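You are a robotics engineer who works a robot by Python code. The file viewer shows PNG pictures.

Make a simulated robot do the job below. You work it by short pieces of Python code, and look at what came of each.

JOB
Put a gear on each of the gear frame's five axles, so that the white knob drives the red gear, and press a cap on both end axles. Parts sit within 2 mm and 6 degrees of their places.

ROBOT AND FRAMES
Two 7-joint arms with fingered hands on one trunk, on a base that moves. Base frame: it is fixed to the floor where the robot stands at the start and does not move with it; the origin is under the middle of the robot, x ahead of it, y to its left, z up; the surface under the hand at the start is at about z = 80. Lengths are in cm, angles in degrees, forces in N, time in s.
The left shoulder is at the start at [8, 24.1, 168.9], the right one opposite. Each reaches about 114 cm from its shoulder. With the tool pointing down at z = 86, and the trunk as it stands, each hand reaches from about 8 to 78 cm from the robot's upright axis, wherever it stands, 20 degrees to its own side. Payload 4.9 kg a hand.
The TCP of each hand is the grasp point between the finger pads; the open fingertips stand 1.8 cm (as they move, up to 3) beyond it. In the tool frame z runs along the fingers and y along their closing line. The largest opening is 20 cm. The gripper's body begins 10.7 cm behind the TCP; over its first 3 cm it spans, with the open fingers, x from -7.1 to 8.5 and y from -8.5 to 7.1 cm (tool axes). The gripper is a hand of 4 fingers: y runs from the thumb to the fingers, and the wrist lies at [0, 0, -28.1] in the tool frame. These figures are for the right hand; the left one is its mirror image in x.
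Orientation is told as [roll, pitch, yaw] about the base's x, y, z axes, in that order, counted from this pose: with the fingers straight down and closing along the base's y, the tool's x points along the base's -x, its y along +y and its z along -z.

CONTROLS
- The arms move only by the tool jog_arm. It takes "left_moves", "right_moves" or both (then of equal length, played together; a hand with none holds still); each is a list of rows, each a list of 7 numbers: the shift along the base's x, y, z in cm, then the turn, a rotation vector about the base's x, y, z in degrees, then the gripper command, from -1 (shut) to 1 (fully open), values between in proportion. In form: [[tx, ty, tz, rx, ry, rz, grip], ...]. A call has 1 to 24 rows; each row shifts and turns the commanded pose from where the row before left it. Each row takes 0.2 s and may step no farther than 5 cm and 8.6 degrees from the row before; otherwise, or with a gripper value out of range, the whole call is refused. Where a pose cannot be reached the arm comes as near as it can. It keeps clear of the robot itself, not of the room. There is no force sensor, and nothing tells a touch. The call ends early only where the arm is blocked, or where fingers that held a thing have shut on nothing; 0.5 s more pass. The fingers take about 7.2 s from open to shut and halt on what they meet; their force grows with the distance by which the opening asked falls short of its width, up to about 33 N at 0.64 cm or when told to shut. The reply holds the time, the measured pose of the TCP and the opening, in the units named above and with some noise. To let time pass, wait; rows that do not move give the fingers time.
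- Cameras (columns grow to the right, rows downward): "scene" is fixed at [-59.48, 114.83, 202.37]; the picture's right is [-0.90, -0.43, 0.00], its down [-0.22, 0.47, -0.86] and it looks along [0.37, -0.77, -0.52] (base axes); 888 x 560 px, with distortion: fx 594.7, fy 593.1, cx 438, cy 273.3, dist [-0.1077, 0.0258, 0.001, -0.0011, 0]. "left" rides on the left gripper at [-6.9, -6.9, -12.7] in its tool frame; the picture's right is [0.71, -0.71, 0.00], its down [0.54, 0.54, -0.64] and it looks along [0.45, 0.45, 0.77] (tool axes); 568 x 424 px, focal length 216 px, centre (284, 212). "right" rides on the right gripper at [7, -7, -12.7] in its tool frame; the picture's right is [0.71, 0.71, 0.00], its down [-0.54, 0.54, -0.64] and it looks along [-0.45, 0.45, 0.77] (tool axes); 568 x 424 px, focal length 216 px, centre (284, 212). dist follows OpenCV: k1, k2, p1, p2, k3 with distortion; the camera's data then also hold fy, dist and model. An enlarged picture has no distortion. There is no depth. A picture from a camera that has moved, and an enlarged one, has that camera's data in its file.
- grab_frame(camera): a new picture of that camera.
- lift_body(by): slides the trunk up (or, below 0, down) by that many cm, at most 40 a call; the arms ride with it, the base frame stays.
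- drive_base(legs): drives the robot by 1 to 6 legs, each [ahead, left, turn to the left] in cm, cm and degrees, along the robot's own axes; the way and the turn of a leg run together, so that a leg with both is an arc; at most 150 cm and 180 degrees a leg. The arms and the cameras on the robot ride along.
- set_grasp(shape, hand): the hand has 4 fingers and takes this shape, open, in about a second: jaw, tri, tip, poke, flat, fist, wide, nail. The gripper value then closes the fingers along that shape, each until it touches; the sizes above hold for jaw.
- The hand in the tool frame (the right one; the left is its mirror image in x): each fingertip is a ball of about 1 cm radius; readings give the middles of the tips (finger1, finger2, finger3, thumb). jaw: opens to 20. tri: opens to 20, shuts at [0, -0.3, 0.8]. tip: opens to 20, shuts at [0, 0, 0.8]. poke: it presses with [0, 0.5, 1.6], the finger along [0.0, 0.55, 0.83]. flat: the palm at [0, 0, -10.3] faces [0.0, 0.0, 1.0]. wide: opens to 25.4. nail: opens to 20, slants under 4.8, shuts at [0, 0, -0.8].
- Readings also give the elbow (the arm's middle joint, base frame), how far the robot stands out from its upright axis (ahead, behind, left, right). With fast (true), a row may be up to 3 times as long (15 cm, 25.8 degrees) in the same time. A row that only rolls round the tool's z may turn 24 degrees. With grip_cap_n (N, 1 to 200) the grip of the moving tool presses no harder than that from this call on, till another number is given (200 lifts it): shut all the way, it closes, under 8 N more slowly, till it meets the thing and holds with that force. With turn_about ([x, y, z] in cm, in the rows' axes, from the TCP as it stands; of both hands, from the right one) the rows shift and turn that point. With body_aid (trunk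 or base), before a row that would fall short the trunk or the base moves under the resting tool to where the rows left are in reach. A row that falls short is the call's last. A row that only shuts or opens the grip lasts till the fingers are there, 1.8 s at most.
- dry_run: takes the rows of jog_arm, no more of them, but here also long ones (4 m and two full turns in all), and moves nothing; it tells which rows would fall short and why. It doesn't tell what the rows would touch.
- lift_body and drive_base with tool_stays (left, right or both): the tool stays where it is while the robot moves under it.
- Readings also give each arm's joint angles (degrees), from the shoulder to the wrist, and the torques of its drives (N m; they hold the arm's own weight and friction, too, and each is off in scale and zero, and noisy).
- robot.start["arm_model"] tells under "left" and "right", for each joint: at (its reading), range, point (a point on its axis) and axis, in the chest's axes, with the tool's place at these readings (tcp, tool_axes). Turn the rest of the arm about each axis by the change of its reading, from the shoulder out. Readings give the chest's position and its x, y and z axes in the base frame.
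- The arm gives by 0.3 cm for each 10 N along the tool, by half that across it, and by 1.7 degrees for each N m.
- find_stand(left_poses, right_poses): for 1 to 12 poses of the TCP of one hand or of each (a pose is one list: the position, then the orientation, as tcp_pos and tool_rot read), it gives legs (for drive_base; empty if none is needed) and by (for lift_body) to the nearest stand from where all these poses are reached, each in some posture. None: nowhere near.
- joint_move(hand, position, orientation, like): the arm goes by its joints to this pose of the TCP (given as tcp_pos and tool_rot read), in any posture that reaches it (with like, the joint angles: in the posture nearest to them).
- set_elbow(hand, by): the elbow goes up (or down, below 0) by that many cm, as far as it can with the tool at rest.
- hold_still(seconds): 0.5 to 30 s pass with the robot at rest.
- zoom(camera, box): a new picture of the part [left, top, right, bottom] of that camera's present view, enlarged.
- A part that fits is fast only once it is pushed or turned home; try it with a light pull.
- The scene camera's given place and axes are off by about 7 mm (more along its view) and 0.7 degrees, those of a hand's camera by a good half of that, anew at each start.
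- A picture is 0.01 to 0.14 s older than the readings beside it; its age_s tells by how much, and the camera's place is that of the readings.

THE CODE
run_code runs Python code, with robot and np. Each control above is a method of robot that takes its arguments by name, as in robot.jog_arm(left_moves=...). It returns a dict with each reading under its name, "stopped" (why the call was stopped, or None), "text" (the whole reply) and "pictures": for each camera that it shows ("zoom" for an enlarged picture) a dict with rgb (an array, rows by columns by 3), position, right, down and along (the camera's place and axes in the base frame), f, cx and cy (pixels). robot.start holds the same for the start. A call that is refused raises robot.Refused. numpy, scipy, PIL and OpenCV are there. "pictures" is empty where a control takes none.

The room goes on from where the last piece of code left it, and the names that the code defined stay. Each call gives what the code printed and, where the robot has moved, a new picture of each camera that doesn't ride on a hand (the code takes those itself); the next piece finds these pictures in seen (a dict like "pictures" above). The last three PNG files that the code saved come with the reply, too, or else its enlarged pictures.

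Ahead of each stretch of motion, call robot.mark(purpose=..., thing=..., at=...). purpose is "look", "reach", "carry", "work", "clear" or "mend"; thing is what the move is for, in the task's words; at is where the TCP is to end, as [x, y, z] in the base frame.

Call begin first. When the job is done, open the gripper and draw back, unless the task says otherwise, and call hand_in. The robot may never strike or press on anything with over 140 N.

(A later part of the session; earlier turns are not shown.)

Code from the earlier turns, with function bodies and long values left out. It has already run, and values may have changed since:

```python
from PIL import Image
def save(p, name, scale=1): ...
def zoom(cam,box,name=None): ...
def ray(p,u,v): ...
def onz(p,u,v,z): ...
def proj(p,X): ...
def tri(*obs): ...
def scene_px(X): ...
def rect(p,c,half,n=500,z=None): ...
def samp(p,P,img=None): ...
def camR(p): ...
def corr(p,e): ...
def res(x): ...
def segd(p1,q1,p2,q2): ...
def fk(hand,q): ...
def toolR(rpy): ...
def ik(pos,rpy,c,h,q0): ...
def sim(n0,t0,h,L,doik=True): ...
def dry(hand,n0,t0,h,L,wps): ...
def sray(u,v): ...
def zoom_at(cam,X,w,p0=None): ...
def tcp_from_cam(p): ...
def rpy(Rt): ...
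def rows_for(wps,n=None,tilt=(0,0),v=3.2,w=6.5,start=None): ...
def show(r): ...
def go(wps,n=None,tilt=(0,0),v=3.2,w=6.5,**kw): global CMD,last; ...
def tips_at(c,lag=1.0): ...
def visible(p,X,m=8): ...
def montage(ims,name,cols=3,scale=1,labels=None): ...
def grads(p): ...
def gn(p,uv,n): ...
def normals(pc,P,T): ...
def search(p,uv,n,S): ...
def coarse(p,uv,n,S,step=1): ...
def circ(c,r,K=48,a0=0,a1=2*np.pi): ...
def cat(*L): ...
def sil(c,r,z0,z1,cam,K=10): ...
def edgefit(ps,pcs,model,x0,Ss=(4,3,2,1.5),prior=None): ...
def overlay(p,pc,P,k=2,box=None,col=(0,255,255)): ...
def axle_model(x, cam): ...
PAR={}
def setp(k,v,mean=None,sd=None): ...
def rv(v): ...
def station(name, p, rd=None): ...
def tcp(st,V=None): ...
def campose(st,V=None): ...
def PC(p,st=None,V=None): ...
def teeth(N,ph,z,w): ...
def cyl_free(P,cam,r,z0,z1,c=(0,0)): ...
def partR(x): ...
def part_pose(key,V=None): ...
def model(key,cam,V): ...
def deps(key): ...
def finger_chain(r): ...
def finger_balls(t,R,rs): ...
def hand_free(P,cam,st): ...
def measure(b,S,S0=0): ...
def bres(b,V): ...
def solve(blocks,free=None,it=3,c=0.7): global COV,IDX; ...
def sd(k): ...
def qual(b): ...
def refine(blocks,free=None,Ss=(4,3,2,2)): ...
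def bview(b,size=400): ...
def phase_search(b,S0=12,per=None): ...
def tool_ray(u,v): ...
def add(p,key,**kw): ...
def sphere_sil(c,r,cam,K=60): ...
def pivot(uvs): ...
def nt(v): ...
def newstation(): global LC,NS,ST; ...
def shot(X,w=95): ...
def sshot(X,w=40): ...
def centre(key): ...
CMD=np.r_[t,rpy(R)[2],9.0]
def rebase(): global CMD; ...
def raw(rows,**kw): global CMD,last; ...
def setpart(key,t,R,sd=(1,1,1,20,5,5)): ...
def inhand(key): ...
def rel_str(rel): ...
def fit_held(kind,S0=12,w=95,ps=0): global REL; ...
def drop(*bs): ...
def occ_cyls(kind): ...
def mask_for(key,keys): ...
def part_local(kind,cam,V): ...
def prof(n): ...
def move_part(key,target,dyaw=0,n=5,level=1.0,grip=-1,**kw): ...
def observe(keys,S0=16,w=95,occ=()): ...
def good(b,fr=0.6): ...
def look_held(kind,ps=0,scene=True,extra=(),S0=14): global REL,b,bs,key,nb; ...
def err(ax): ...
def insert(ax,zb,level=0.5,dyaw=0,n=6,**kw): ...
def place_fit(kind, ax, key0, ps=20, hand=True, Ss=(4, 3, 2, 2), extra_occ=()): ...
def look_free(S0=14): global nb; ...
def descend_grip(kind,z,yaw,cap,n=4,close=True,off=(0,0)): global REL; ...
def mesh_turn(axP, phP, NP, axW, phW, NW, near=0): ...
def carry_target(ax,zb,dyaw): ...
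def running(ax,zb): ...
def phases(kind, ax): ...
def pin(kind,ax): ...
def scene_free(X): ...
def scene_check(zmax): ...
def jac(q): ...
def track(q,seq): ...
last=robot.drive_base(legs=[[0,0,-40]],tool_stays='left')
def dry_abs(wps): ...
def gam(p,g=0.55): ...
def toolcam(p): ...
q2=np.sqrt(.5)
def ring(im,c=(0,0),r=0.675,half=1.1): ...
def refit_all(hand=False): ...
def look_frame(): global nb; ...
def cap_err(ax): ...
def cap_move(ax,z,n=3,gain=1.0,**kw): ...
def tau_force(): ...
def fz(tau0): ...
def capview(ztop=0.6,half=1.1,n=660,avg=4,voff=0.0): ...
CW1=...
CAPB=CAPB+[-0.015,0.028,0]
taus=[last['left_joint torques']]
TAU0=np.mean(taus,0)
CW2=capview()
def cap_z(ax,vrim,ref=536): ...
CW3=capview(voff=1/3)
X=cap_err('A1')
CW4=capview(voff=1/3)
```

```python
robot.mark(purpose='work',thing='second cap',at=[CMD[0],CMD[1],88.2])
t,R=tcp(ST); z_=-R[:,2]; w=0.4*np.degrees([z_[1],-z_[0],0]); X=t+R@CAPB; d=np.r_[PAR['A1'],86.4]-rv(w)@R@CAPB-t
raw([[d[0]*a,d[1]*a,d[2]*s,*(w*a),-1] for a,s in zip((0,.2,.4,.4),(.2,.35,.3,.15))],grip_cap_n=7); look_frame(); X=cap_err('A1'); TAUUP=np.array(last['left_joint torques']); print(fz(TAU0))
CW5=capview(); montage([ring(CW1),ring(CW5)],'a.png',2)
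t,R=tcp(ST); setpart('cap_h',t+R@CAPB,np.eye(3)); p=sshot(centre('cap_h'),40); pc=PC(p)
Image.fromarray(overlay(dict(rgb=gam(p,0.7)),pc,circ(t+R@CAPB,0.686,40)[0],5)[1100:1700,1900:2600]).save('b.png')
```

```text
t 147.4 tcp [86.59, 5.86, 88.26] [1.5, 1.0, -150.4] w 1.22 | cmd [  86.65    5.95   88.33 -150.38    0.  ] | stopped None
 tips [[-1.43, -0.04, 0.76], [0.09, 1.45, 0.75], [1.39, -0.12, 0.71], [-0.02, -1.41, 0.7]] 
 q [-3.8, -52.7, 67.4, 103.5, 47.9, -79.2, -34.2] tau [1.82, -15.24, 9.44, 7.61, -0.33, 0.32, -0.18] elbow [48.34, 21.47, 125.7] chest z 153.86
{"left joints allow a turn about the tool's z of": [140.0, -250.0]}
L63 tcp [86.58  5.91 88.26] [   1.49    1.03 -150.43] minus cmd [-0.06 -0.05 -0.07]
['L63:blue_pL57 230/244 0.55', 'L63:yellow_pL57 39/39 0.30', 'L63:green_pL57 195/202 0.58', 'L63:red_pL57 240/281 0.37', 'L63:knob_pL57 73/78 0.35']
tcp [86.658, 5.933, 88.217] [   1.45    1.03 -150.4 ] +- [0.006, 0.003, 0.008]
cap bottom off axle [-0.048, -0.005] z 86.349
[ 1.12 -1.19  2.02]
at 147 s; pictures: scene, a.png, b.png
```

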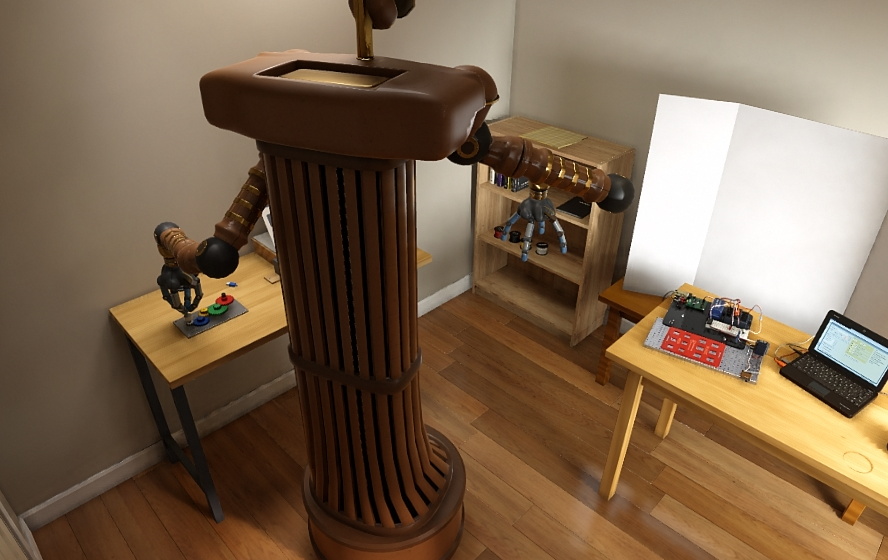

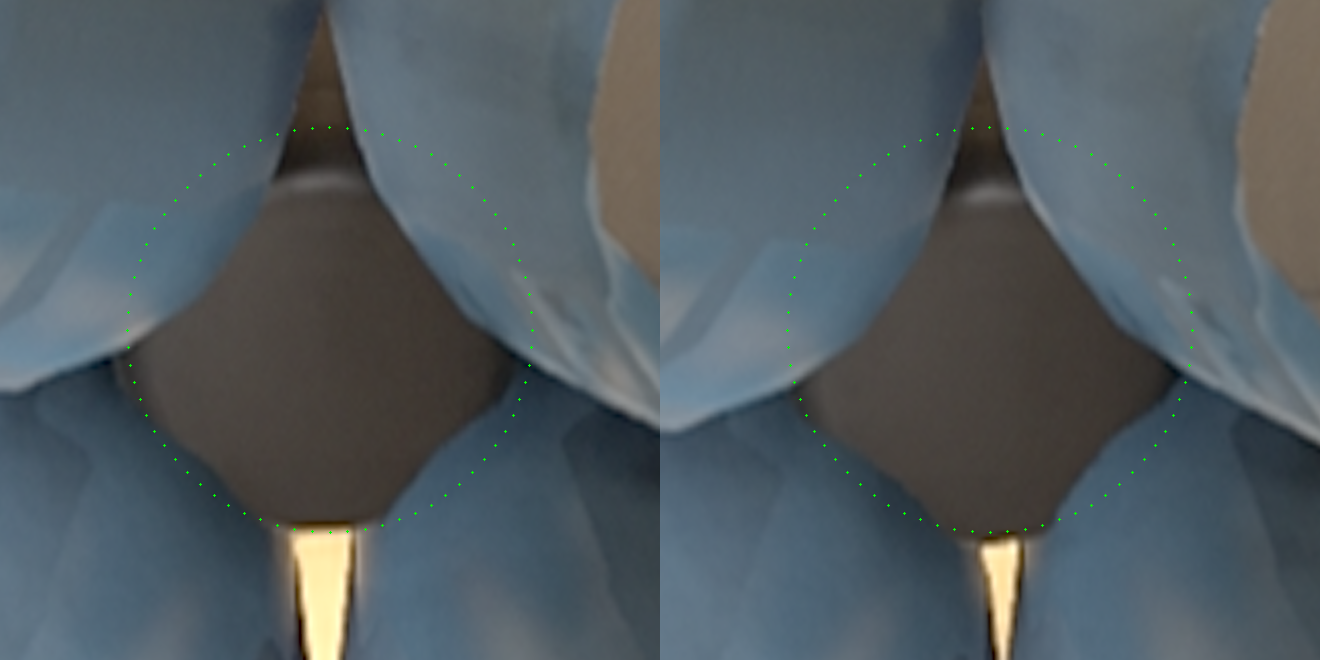

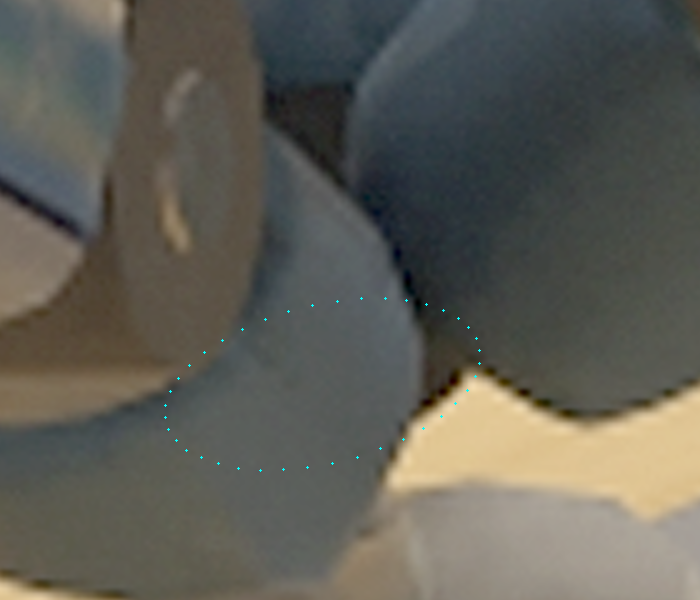

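```python
CAPB=CAPB+[0.02,-0.02,-0.055]; REF=549
robot.mark(purpose='work',thing='second cap',at=[CMD[0],CMD[1],86.55])
cap_move('A1',85.8); look_frame(); X=cap_err('A1'); taus.append(last['left_joint torques']); TAU0=np.mean(taus,0)
if np.linalg.norm(X[:2]-PAR['A1'])<0.06:
    cap_move('A1',85.25,n=4,gain=0.7); look_frame(); X=cap_err('A1'); F=fz(TAU0); print('force',F); CW6=capview()
    if F[2]<5 and X[2]<85.33:
        raw([[0,0,-0.13,0,0,0,-1]]*8,grip_cap_n=14); look_frame(); X=cap_err('A1'); print('force on hand',fz(TAU0))
    CW7=capview(voff=1/3); montage([CW6,CW7],'a.png',2); print([(v,round(float(cap_z('A1',v+100,REF)),2)) for v in (450,470,490,510,530,550)])
```

```text
cap bottom off axle [-0.042, 0.023] z 86.404
t 148.3 tcp [86.86, 5.78, 87.76] [1.1, 1.2, -150.3] w 1.26 | cmd [  86.69    5.93   87.73 -150.38    0.  ] | stopped None
 tips [[-1.43, -0.04, 0.76], [0.09, 1.45, 0.75], [1.39, -0.12, 0.71], [-0.02, -1.41, 0.7]] 
 q [-4.2, -52.4, 67.2, 102.7, 47.5, -79.0, -34.1] tau [2.43, -15.69, 8.46, 6.85, -0.35, 0.39, -0.25] elbow [48.53, 21.19, 125.06] chest z 153.86
{"left joints allow a turn about the tool's z of": [150.0, -250.0]}
L64 tcp [86.83  5.84 87.72] [   1.1     1.18 -150.35] minus cmd [ 0.15 -0.09 -0.  ]
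['L64:blue_pL57 227/237 0.53', 'L64:green_pL57 193/199 0.49', 'L64:red_pL57 235/279 0.52', 'L64:knob_pL57 72/77 0.57']
tcp [86.757, 5.853, 87.727] [   1.23    1.07 -150.34] +- [0.006, 0.004, 0.008]
cap bottom off axle [0.055, -0.05] z 85.913
at 148 s; pictures: scene, 650_zoom.png, 651_zoom.png, 652_zoom.png
```

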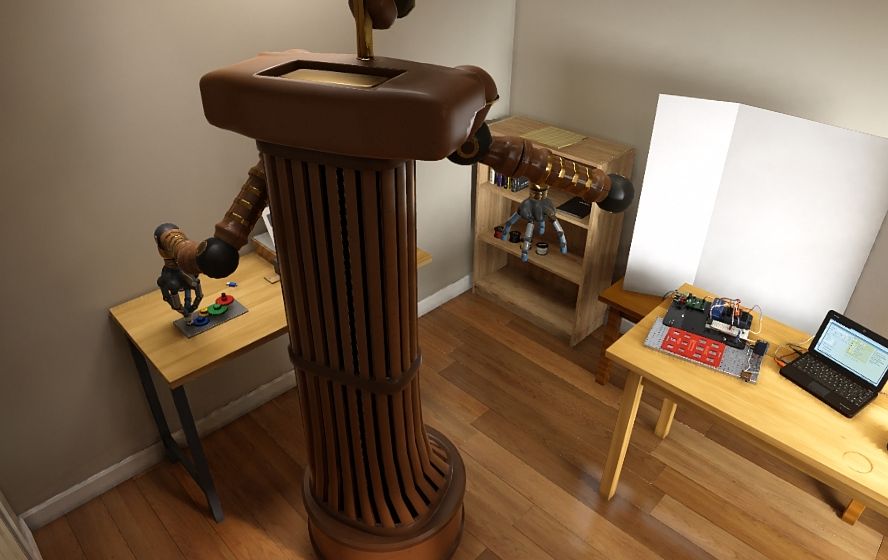

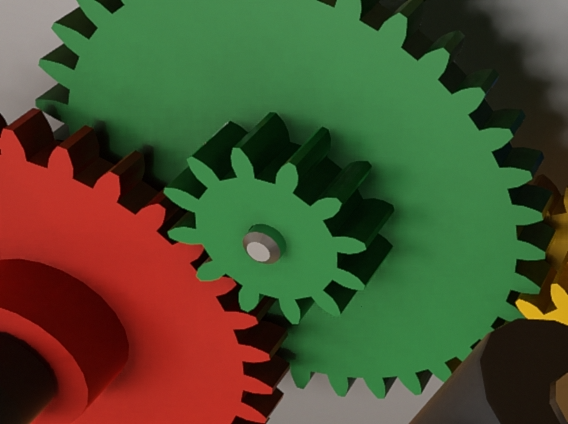

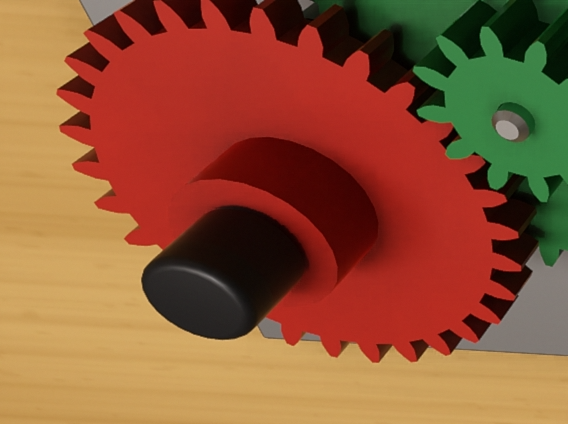

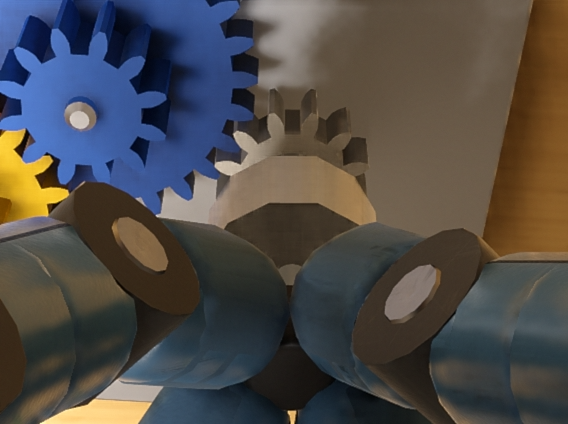

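```python
cap_move('A1',85.25,n=5,gain=0.7); look_frame(); X=cap_err('A1'); F=fz(TAU0); print('force',F); CW6=capview()
if F[2]<5 and X[2]<85.34:
    raw([[0,0,-0.13,0,0,0,-1]]*8,grip_cap_n=14); look_frame(); X=cap_err('A1'); print('force on hand',fz(TAU0))
CW7=capview(voff=1/3); montage([CW6,CW7],'a.png',2); print([(v,round(float(cap_z('A1',v+100,REF)),2)) for v in (450,470,490,510,530,550)])
```

```text
cap bottom off axle [0.055, -0.05] z 85.913
t 149.6 tcp [86.78, 5.93, 87.07] [0.9, 1.2, -150.4] w 1.26 | cmd [  86.65    5.97   87.06 -150.38    0.  ] | stopped None
 tips [[-1.43, -0.04, 0.76], [0.09, 1.45, 0.75], [1.39, -0.12, 0.71], [-0.02, -1.41, 0.7]] 
 q [-4.4, -52.0, 66.9, 101.8, 47.1, -78.4, -34.4] tau [1.44, -16.02, 9.72, 8.79, -0.44, 0.4, -0.17] elbow [48.48, 20.86, 124.9] chest z 153.86
{"left joints allow a turn about the tool's z of": [150.0, -250.0]}
L65 tcp [86.72  5.96 87.09] [   0.87    1.17 -150.41] minus cmd [ 0.07 -0.01  0.02]
['L65:blue_pL57 200/210 0.56', 'L65:green_pL57 182/191 0.55', 'L65:red_pL57 239/275 0.39', 'L65:knob_pL57 64/69 0.42']
tcp [86.73, 5.947, 86.981] [   0.88    1.11 -150.39] +- [0.005, 0.003, 0.007]
cap bottom off axle [0.024, 0.055] z 85.167
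force [ 0.07 -0.43 -2.36]
t 151.3 tcp [86.79, 5.78, 86.6] [1.0, 1.3, -150.4] w 1.27 | cmd [  86.65    5.97   86.02 -150.38    0.  ] | stopped None
 tips [[-1.43, -0.04, 0.76], [0.09, 1.45, 0.75], [1.28, -0.19, 0.7], [-0.02, -1.41, 0.7]] 
 q [-4.5, -51.8, 66.7, 101.2, 46.8, -77.9, -34.5] tau [1.19, -13.07, 5.22, 3.59, -0.61, 0.73, -0.2] elbow [48.84, 20.57, 124.9] chest z 153.98
{"left joints allow a turn about the tool's z of": [150.0, -250.0]}
L66 tcp [86.73  5.81 86.58] [   0.98    1.26 -150.46] minus cmd [ 0.08 -0.16  0.56]
['L66:blue_pL57 189/197 0.55', 'L66:green_pL57 178/186 0.57', 'L66:red_pL57 236/272 0.38', 'L66:knob_pL57 61/63 0.36']
tcp [86.697, 5.928, 86.594] [   0.96    1.21 -150.42] +- [0.005, 0.003, 0.007]
cap bottom off axle [-0.006, 0.035] z 84.78
force on hand [ 0.87 -3.1  15.52]
[(450, 84.77), (470, 84.84), (490, 84.92), (510, 85.0), (530, 85.08), (550, 85.16)]
at 151 s; pictures: scene, a.png
```

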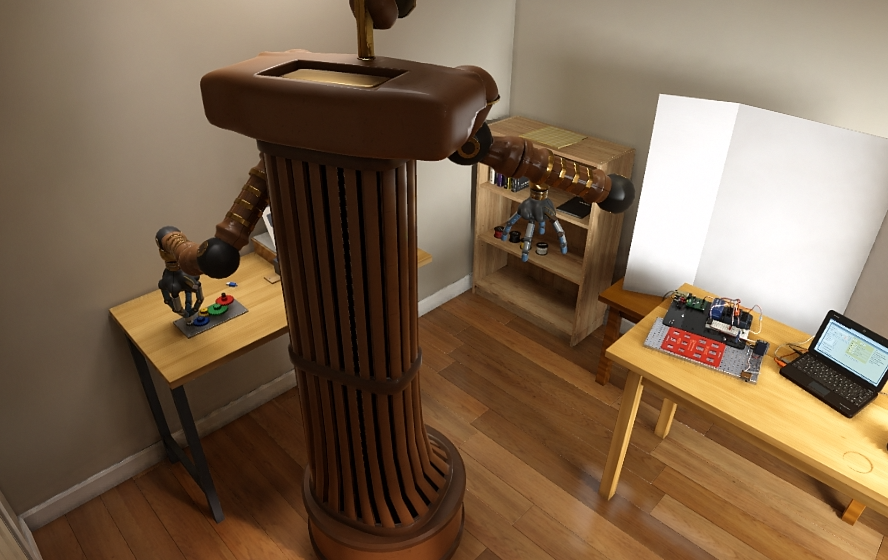

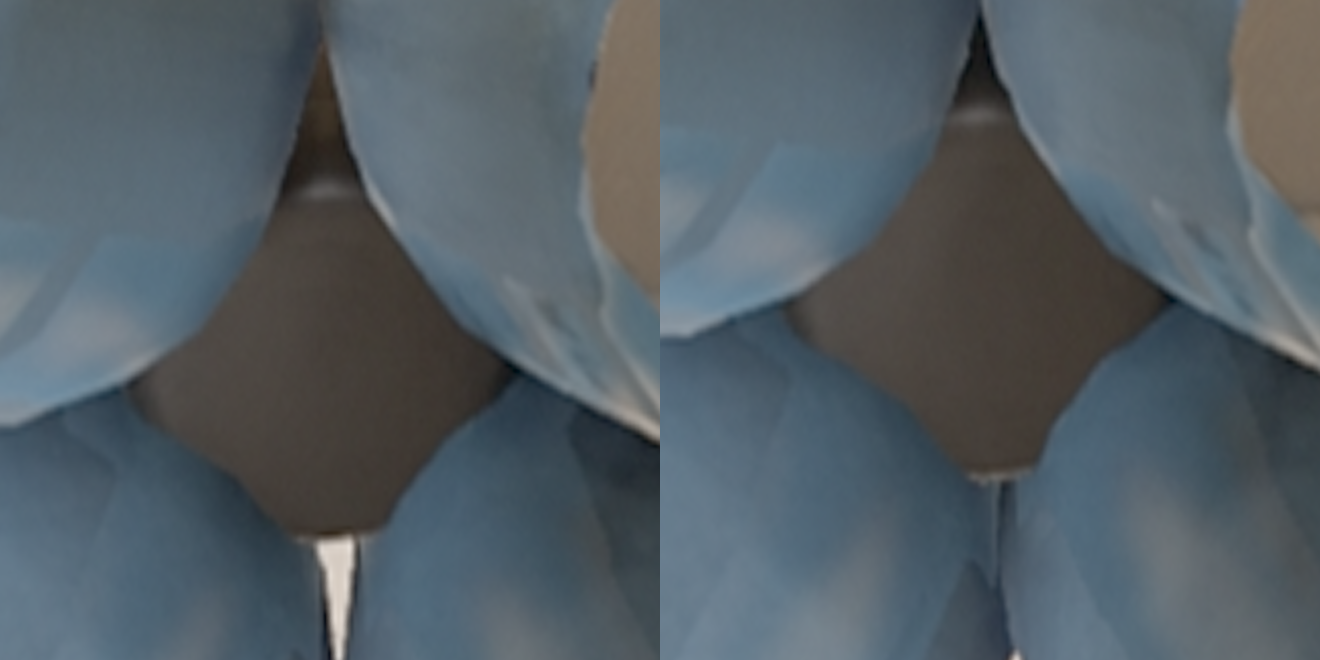

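```python
raw([[0,0,-0.13,0,0,0,-1]]*3,grip_cap_n=18); look_frame(); print('force on hand',fz(TAU0)); CW8=capview(voff=1/3); print([(v,round(float(cap_z('A1',v+100,REF)),2)) for v in (470,490,510,530)])
robot.mark(purpose='work',thing='second cap',at=[CMD[0],CMD[1],86.75])
up=86.9-CMD[2]
raw([[0,0,up*s,0,0,0,-1] for s in (.15,.25,.22,.16,.11,.07,.04)],grip_cap_n=10); look_frame(); X=cap_err('A1'); print('force on hand',fz(TAU0))
CW9=capview(voff=1/3); montage([CW8,CW9],'a.png',2); print([(v,round(float(cap_z('A1',v+100,REF)),2)) for v in (410,430,450,470,490)])
```

```text
t 152.0 tcp [86.78, 5.79, 86.55] [1.0, 1.3, -150.3] w 1.3 | cmd [  86.65    5.97   85.63 -150.38    0.  ] | stopped None
 tips [[-1.31, 0.02, 0.6], [-0.01, 1.3, 0.73], [1.28, -0.19, 0.7], [-0.03, -1.33, 0.6]] 
 q [-4.6, -51.7, 66.7, 101.1, 46.8, -77.9, -34.5] tau [1.81, -10.93, 2.42, 0.96, -0.85, 0.64, -0.14] elbow [48.75, 20.77, 125.22] chest z 153.86
{"left joints allow a turn about the tool's z of": [150.0, -250.0]}
L67 tcp [86.74  5.85 86.52] [   1.     1.3 -150.4] minus cmd [ 0.09 -0.12  0.89]
['L67:blue_pL57 188/197 0.58', 'L67:green_pL57 187/192 0.58', 'L67:red_pL57 236/270 0.37', 'L67:knob_pL57 59/63 0.48']
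tcp [86.695, 5.93, 86.527] [   0.96    1.26 -150.4 ] +- [0.005, 0.003, 0.007]
force on hand [ 1.14 -3.19 24.93]
[(470, 84.78), (490, 84.86), (510, 84.93), (530, 85.01)]
t 153.5 tcp [86.8, 5.91, 86.77] [0.9, 1.0, -150.4] w 1.31 | cmd [  86.65    5.97   86.9  -150.38    0.  ] | stopped None
 tips [[-1.35, 0.02, 0.68], [0.03, 1.45, 0.65], [1.45, -0.15, 0.76], [0.07, -1.41, 0.69]] 
 q [-4.4, -51.9, 66.8, 101.6, 47.0, -78.2, -34.4] tau [1.58, -16.63, 10.27, 7.09, -0.84, 0.46, -0.35] elbow [48.61, 20.9, 124.98] chest z 153.85
{"left joints allow a turn about the tool's z of": [150.0, -250.0]}
L68 tcp [86.71  5.91 86.73] [   0.93    1.05 -150.39] minus cmd [ 0.06 -0.06 -0.17]
['L68:blue_pL57 192/201 0.45', 'L68:green_pL57 179/189 0.63', 'L68:red_pL57 227/268 0.39', 'L68:knob_pL57 61/66 0.47']
tcp [86.715, 5.954, 86.706] [   0.9     1.04 -150.4 ] +- [0.005, 0.003, 0.007]
cap bottom off axle [0.007, 0.06] z 84.892
force on hand [ 1.83 -2.81  0.89]
[(410, 84.73), (430, 84.8), (450, 84.88), (470, 84.96), (490, 85.04)]
at 154 s; pictures: scene, a.png
```

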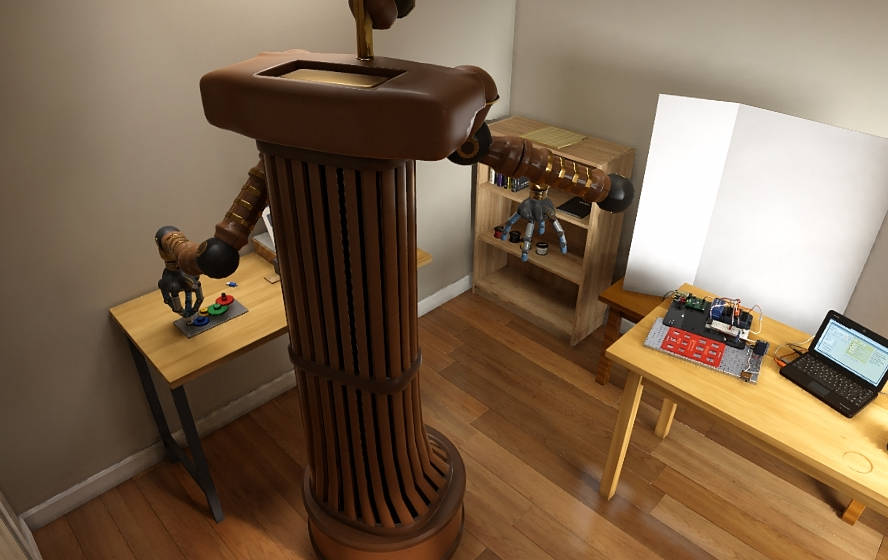

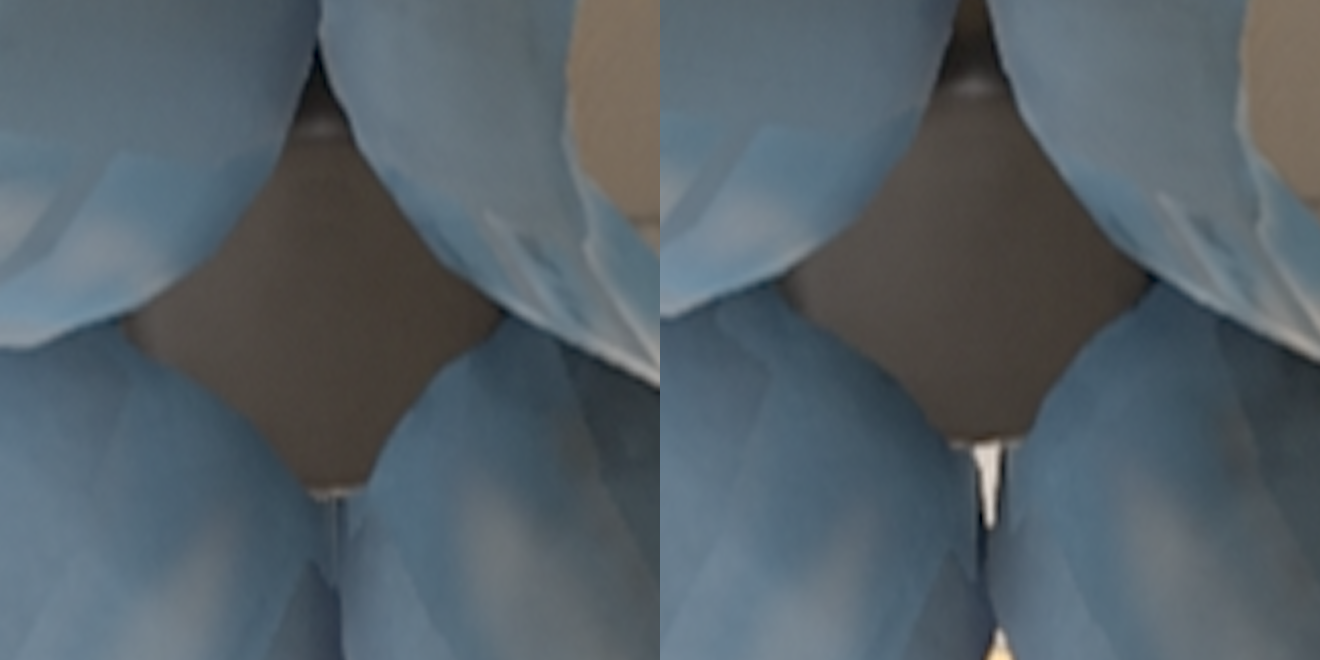

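```python
raw([[0,0,0.055,0,0,0,-1]]*2); look_frame(); X=cap_err('A1'); print('force on hand',fz(TAU0))
CW10=capview(voff=1/3); montage([CW9,CW10],'a.png',2); print([(v,round(float(cap_z('A1',v+100,REF)),2)) for v in (410,430,450,470,490)])
```

```text
t 154.1 tcp [86.81, 5.92, 86.81] [0.9, 1.0, -150.4] w 1.33 | cmd [  86.65    5.97   87.01 -150.38    0.  ] | stopped None
 tips [[-1.35, 0.02, 0.68], [0.03, 1.45, 0.65], [1.45, -0.15, 0.76], [0.07, -1.41, 0.69]] 
 q [-4.4, -52.0, 66.8, 101.6, 47.1, -78.2, -34.4] tau [2.12, -17.43, 12.35, 9.38, -0.93, 0.65, -0.35] elbow [48.55, 20.93, 124.93] chest z 153.85
{"left joints allow a turn about the tool's z of": [150.0, -250.0]}
L69 tcp [86.72  5.91 86.78] [   0.93    1.04 -150.39] minus cmd [ 0.07 -0.05 -0.23]
['L69:blue_pL57 192/201 0.48', 'L69:green_pL57 180/188 0.63', 'L69:red_pL57 230/271 0.40', 'L69:knob_pL57 64/66 0.50']
tcp [86.722, 5.954, 86.727] [   0.9     1.03 -150.39] +- [0.005, 0.003, 0.007]
cap bottom off axle [0.014, 0.059] z 84.912
force on hand [ 1.41 -2.21 -6.27]
[(410, 84.75), (430, 84.83), (450, 84.91), (470, 84.99), (490, 85.07)]
at 154 s; pictures: scene, a.png
```

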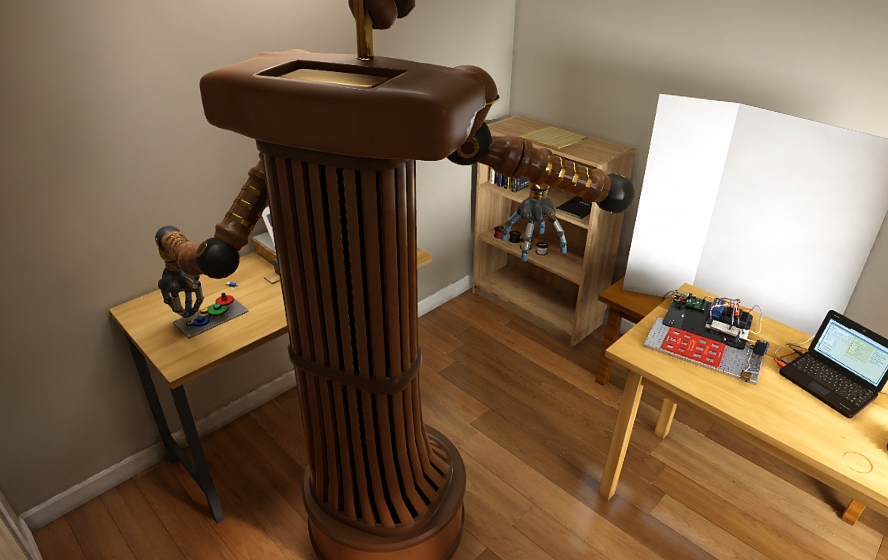

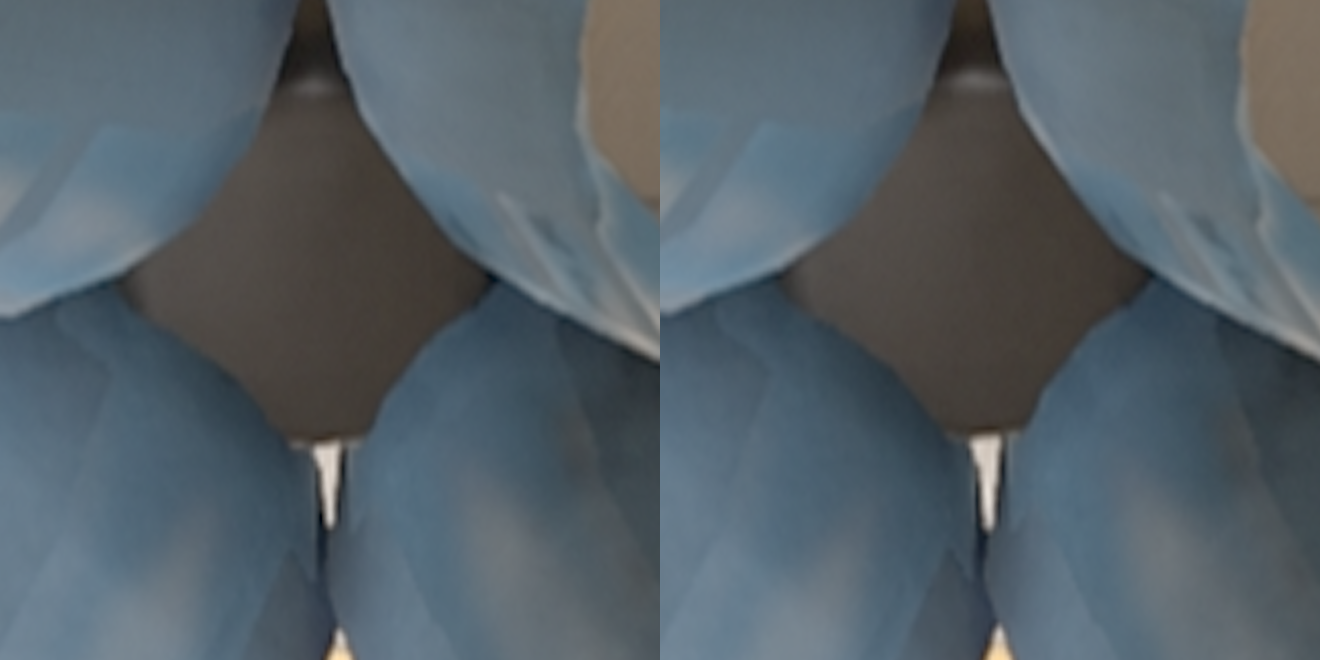

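```python
robot.mark(purpose='clear',thing='second cap',at=[80.0,8.0,100.0])
r=raw([[0,0,-0.2,0,0,0,-1],[0,0,0,0,0,0,-0.77]])
print(last['text'])
```

```text
t 155.6 tcp [86.77, 5.93, 86.81] [0.9, 1.0, -150.5] w 2.29 | cmd [  86.65    5.97   86.81 -150.38    2.3 ] | stopped None
 tips [[-2.13, -0.01, 0.78], [-0.03, 2.1, 0.8], [2.16, -0.08, 0.79], [0.02, -2.1, 0.88]] 
 q [-4.3, -52.0, 66.7, 101.7, 47.0, -78.2, -34.4] tau [1.96, -14.76, 9.1, 8.22, -0.36, 0.22, -0.28] elbow [48.55, 20.93, 124.93] chest z 153.86
{"left joints allow a turn about the tool's z of": [150.0, -250.0]}
clock: 155.6
left_tcp_pos: [86.77, 5.93, 86.81]
left_tool_rot: [0.9, 1.0, -150.5]
left_grip_width: 2.29
left_shape: jaw
left_fingertips: [[-2.13, -0.01, 0.78], [-0.03, 2.1, 0.8], [2.16, -0.08, 0.79], [0.02, -2.1, 0.88]]
left_joint angles: [-4.3, -52.0, 66.7, 101.7, 47.0, -78.2, -34.4]
left_joint torques: [1.96, -14.76, 9.1, 8.22, -0.36, 0.22, -0.28]
left_elbow: [48.55, 20.93, 124.93]
right_tcp_pos: [-9.93, -67.14, 100.95]
right_tool_rot: [0.0, 0.1, -87.8]
right_grip_width: 19.97
right_shape: jaw
right_fingertips: [[10.94, 0.02, 0.78], [-0.07, 10.93, 0.81], [-10.95, 0.01, 0.8], [0.1, -11.01, 0.82]]
right_joint angles: [63.2, 69.6, -106.6, 106.8, 65.5, -81.1, -41.5]
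right_joint torques: [-0.64, 29.5, 10.94, 4.46, -0.09, -0.38, -0.23]
right_elbow: [-39.04, -38.53, 137.07]
left joints allow a turn about the tool's z of: [150.0, -250.0]
trunk travel left (down, up): [-55.7, 28.3]
robot x, y, heading: [19.42, -6.08, -87.9]
stands out: [72.0, 34.9, 75.0, 67.9]
chest position: [19.13, -6.28, 153.86]
chest axes: [[0.0383, -0.9993, -0.001], [0.9993, 0.0383, 0.0001], [-0.0001, -0.001, 1.0]]
at 156 s; pictures: scene
```

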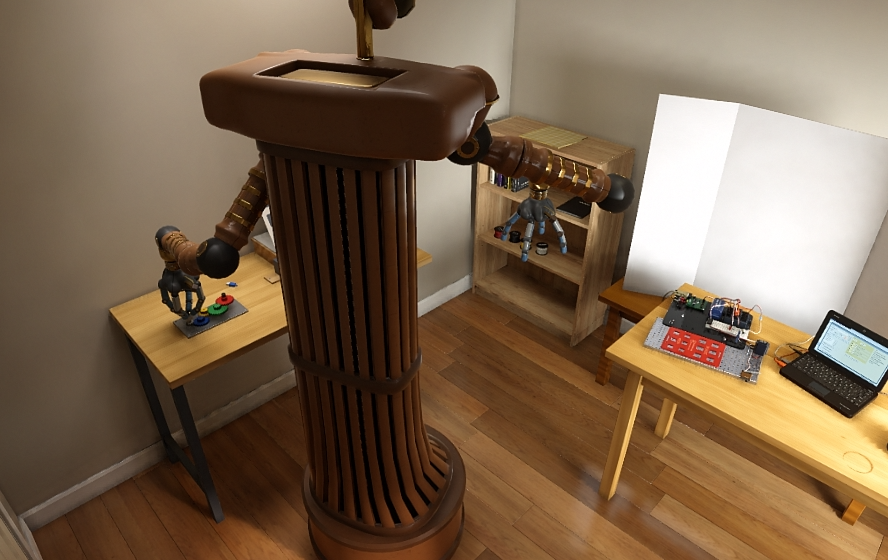

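```python
look_frame(); tl=rebase(); print(CMD,tl)
d=dry_abs([[CMD[0],CMD[1],91,CMD[3]],[84,9,98,CMD[3]],[80,13,102,CMD[3]]]); print(d['text'] if 'text' in d else d)
```

```text
L70 tcp [86.69  5.92 86.77] [   0.94    1.07 -150.45] minus cmd [ 0.04 -0.04 -0.04]
['L70:blue_pL57 178/183 0.50', 'L70:green_pL57 145/156 0.58', 'L70:red_pL57 229/268 0.38', 'L70:knob_pL57 60/71 0.46']
tcp [86.699, 5.97, 86.739] [   0.9     1.06 -150.43] +- [0.005, 0.003, 0.007]
[  86.7     5.97   86.74 -150.43    2.3 ] [0.26 1.36]
every row is in reach
left fingertips at the last pose, as now bent (base frame): [[78.3, 11.9, 101.2], [81.1, 11.1, 101.3], [81.9, 13.9, 101.3], [79.1, 14.7, 101.2]]
at 156 s; pictures: scene, 711_zoom.png, 712_zoom.png, 713_zoom.png
```

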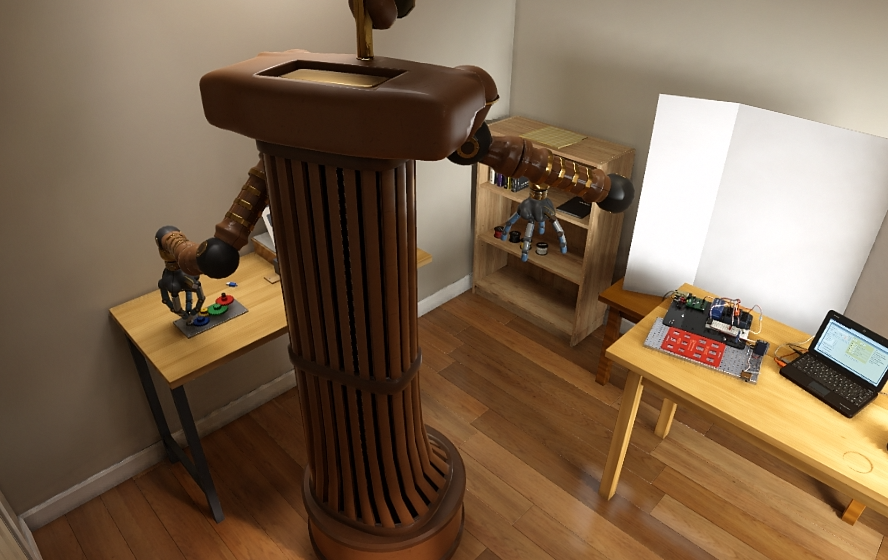

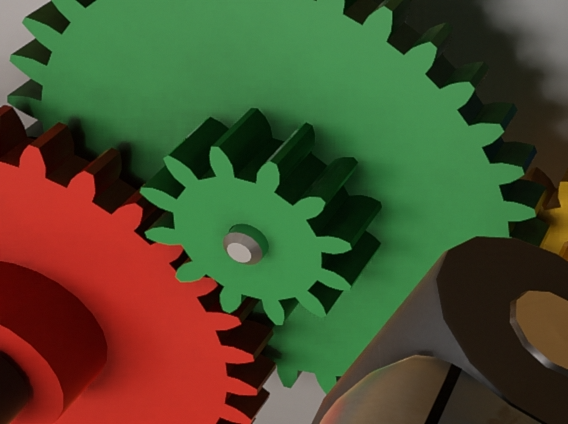

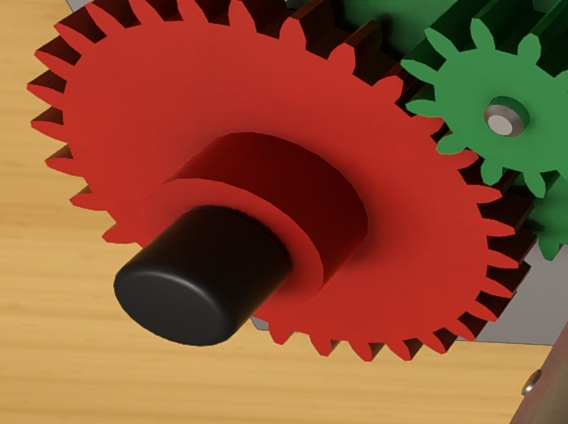

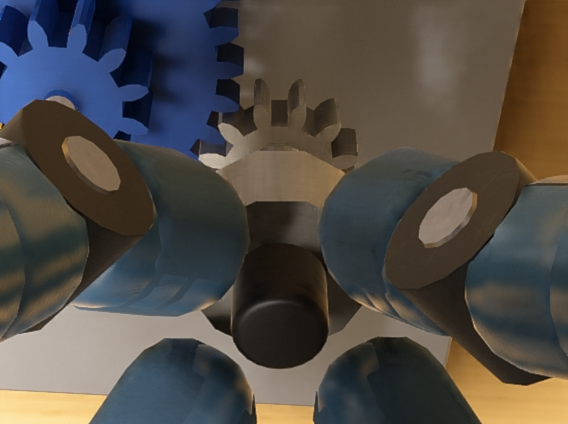

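```python
robot.mark(purpose='clear',thing='second cap',at=[85.0,10.0,103.0])
y=CMD[3]
d=dry_abs([[CMD[0],CMD[1],91,y],[85,10,103,y]]); print(d['text'])
if 'every row is in reach' in d['text']:
    r=go([[CMD[0]+0.04,CMD[1]-0.05,88.5,y,2.9],[CMD[0]+0.04,CMD[1]-0.05,91.5,y,3.6],[85,10,103,y,7.0]],tilt=tl)
```

```text
every row is in reach
left fingertips at the last pose, as now bent (base frame): [[83.3, 8.9, 102.2], [86.1, 8.1, 102.3], [86.9, 10.9, 102.3], [84.1, 11.7, 102.2]]
t 158.2 tcp [85.1, 9.86, 102.93] [0.2, 0.1, -150.3] w 6.96 | cmd [  85.     10.    103.   -150.43    7.  ] | stopped None
 tips [[-4.47, 0.05, 0.81], [0.05, 4.52, 0.86], [4.45, -0.01, 0.75], [0.0, -4.49, 0.74]] 
 q [0.4, -56.6, 80.2, 116.1, 55.9, -96.3, -36.0] tau [1.3, -16.12, 10.93, 6.75, -0.18, 0.28, -0.12] elbow [45.99, 24.09, 128.53] chest z 153.8
{"left joints allow a turn about the tool's z of": [140.0, -220.0]}
at 158 s; pictures: scene
```

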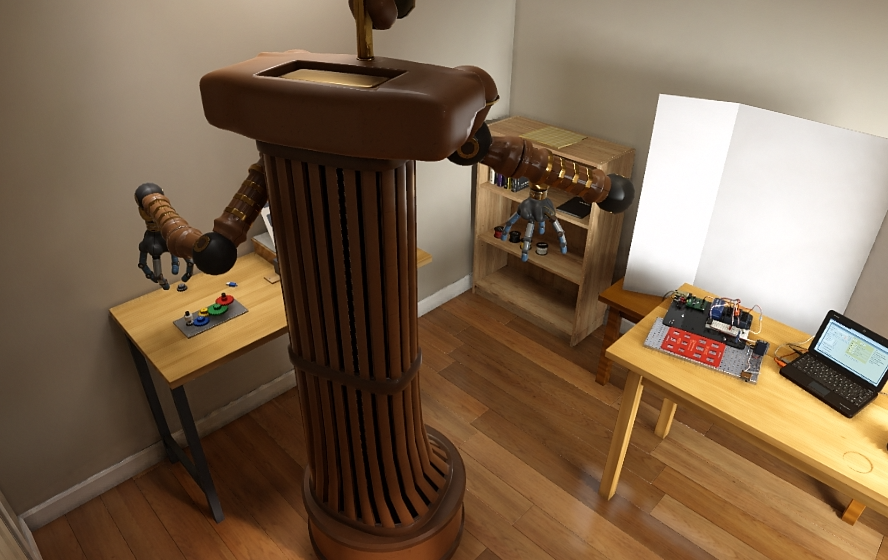

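```python
newstation()
for a,z0 in (('A1',4.92),('A5',6.02)):
    k='cap_'+a
    setp(k,[*PAR[a],z0,0,0,0],sd=[.01,.01,1,1e-3,3,3]); bc=dict(p=sshot(centre(k),40),key=k); refine([bc],[k]); print(k,np.round(PAR[k],3).tolist(), sd(k).round(3).tolist())
try: refit_all()
except Exception as e: print('refit',e)
p1=sshot([*PAR['A3'],84],90); save(p1,'final_scene.png',1)
p2=sshot([*PAR['A1'],84],40); save(p2,'final_knob.png',1)
p3=shot(np.array([*PAR['A3'],84]),170); save(p3,'final_hand.png',2)
```

```text
L71 tcp [ 85.03   9.94 102.95] [   0.2     0.17 -150.33] minus cmd [ 0.03 -0.06 -0.05]
cap_A1 [86.762, 5.877, 4.912, 0.0, -0.196, -0.067] [0.01, 0.009, 0.019, 0.001, 1.665, 1.992]
cap_A5 [82.206, -7.218, 6.017, 0.0, -0.488, -0.676] [0.01, 0.01, 0.019, 0.001, 1.859, 2.039]
red_pL71 z 84.0 phase -7.8 tilt [ 0.05 -0.04] ['S:red_pL71 250/277 0.38']
green_pL71 z 82.99 phase 71.1 tilt [-0.05 -0.02] ['S:green_pL71 297/308 0.33']
yellow_pL71 z 82.01 phase -95.3 tilt [-0.05  0.04] ['S:yellow_pL71 164/166 0.33']
blue_pL71 z 81.01 phase 115.5 tilt [-0.05 -0.04] ['S:blue_pL71 243/247 0.32']
knob_pL71 z 81.0 phase 28.8 tilt [-0.07  0.05] ['S:knob_pL71 123/135 0.32']
at 158 s; pictures: final_scene.png, final_knob.png, final_hand.png
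```

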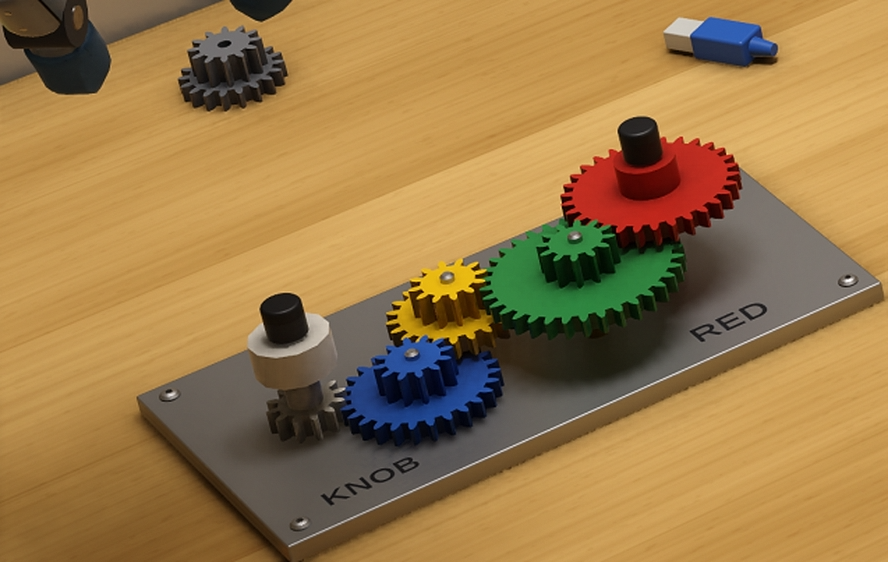

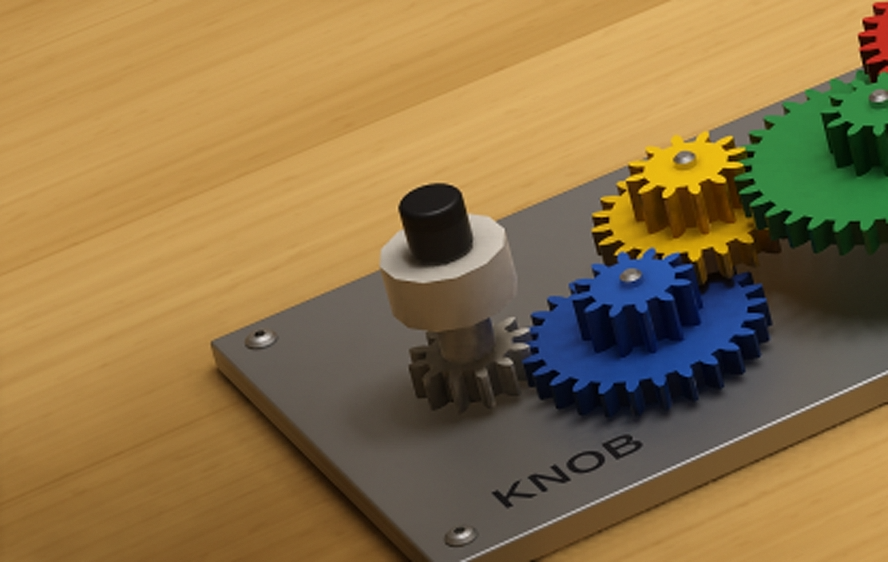

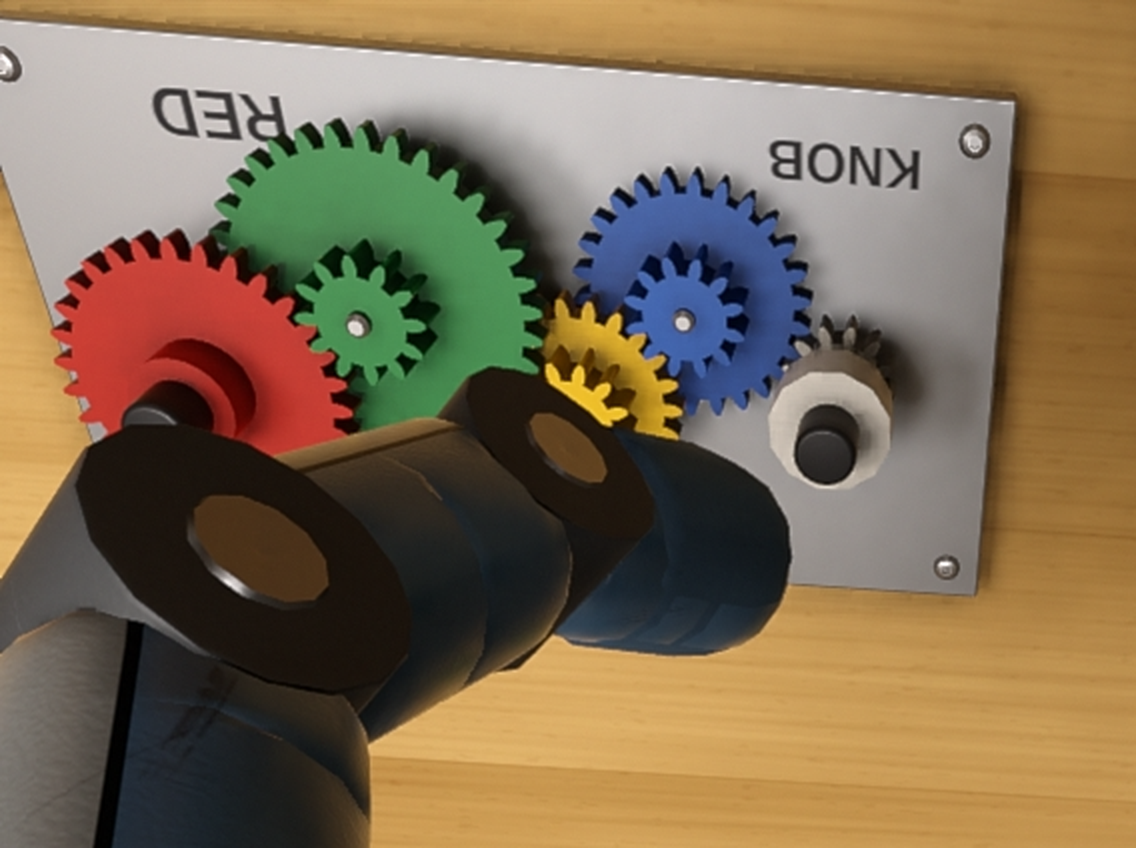

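Request:
hand_in()

```text
Handed in.
```

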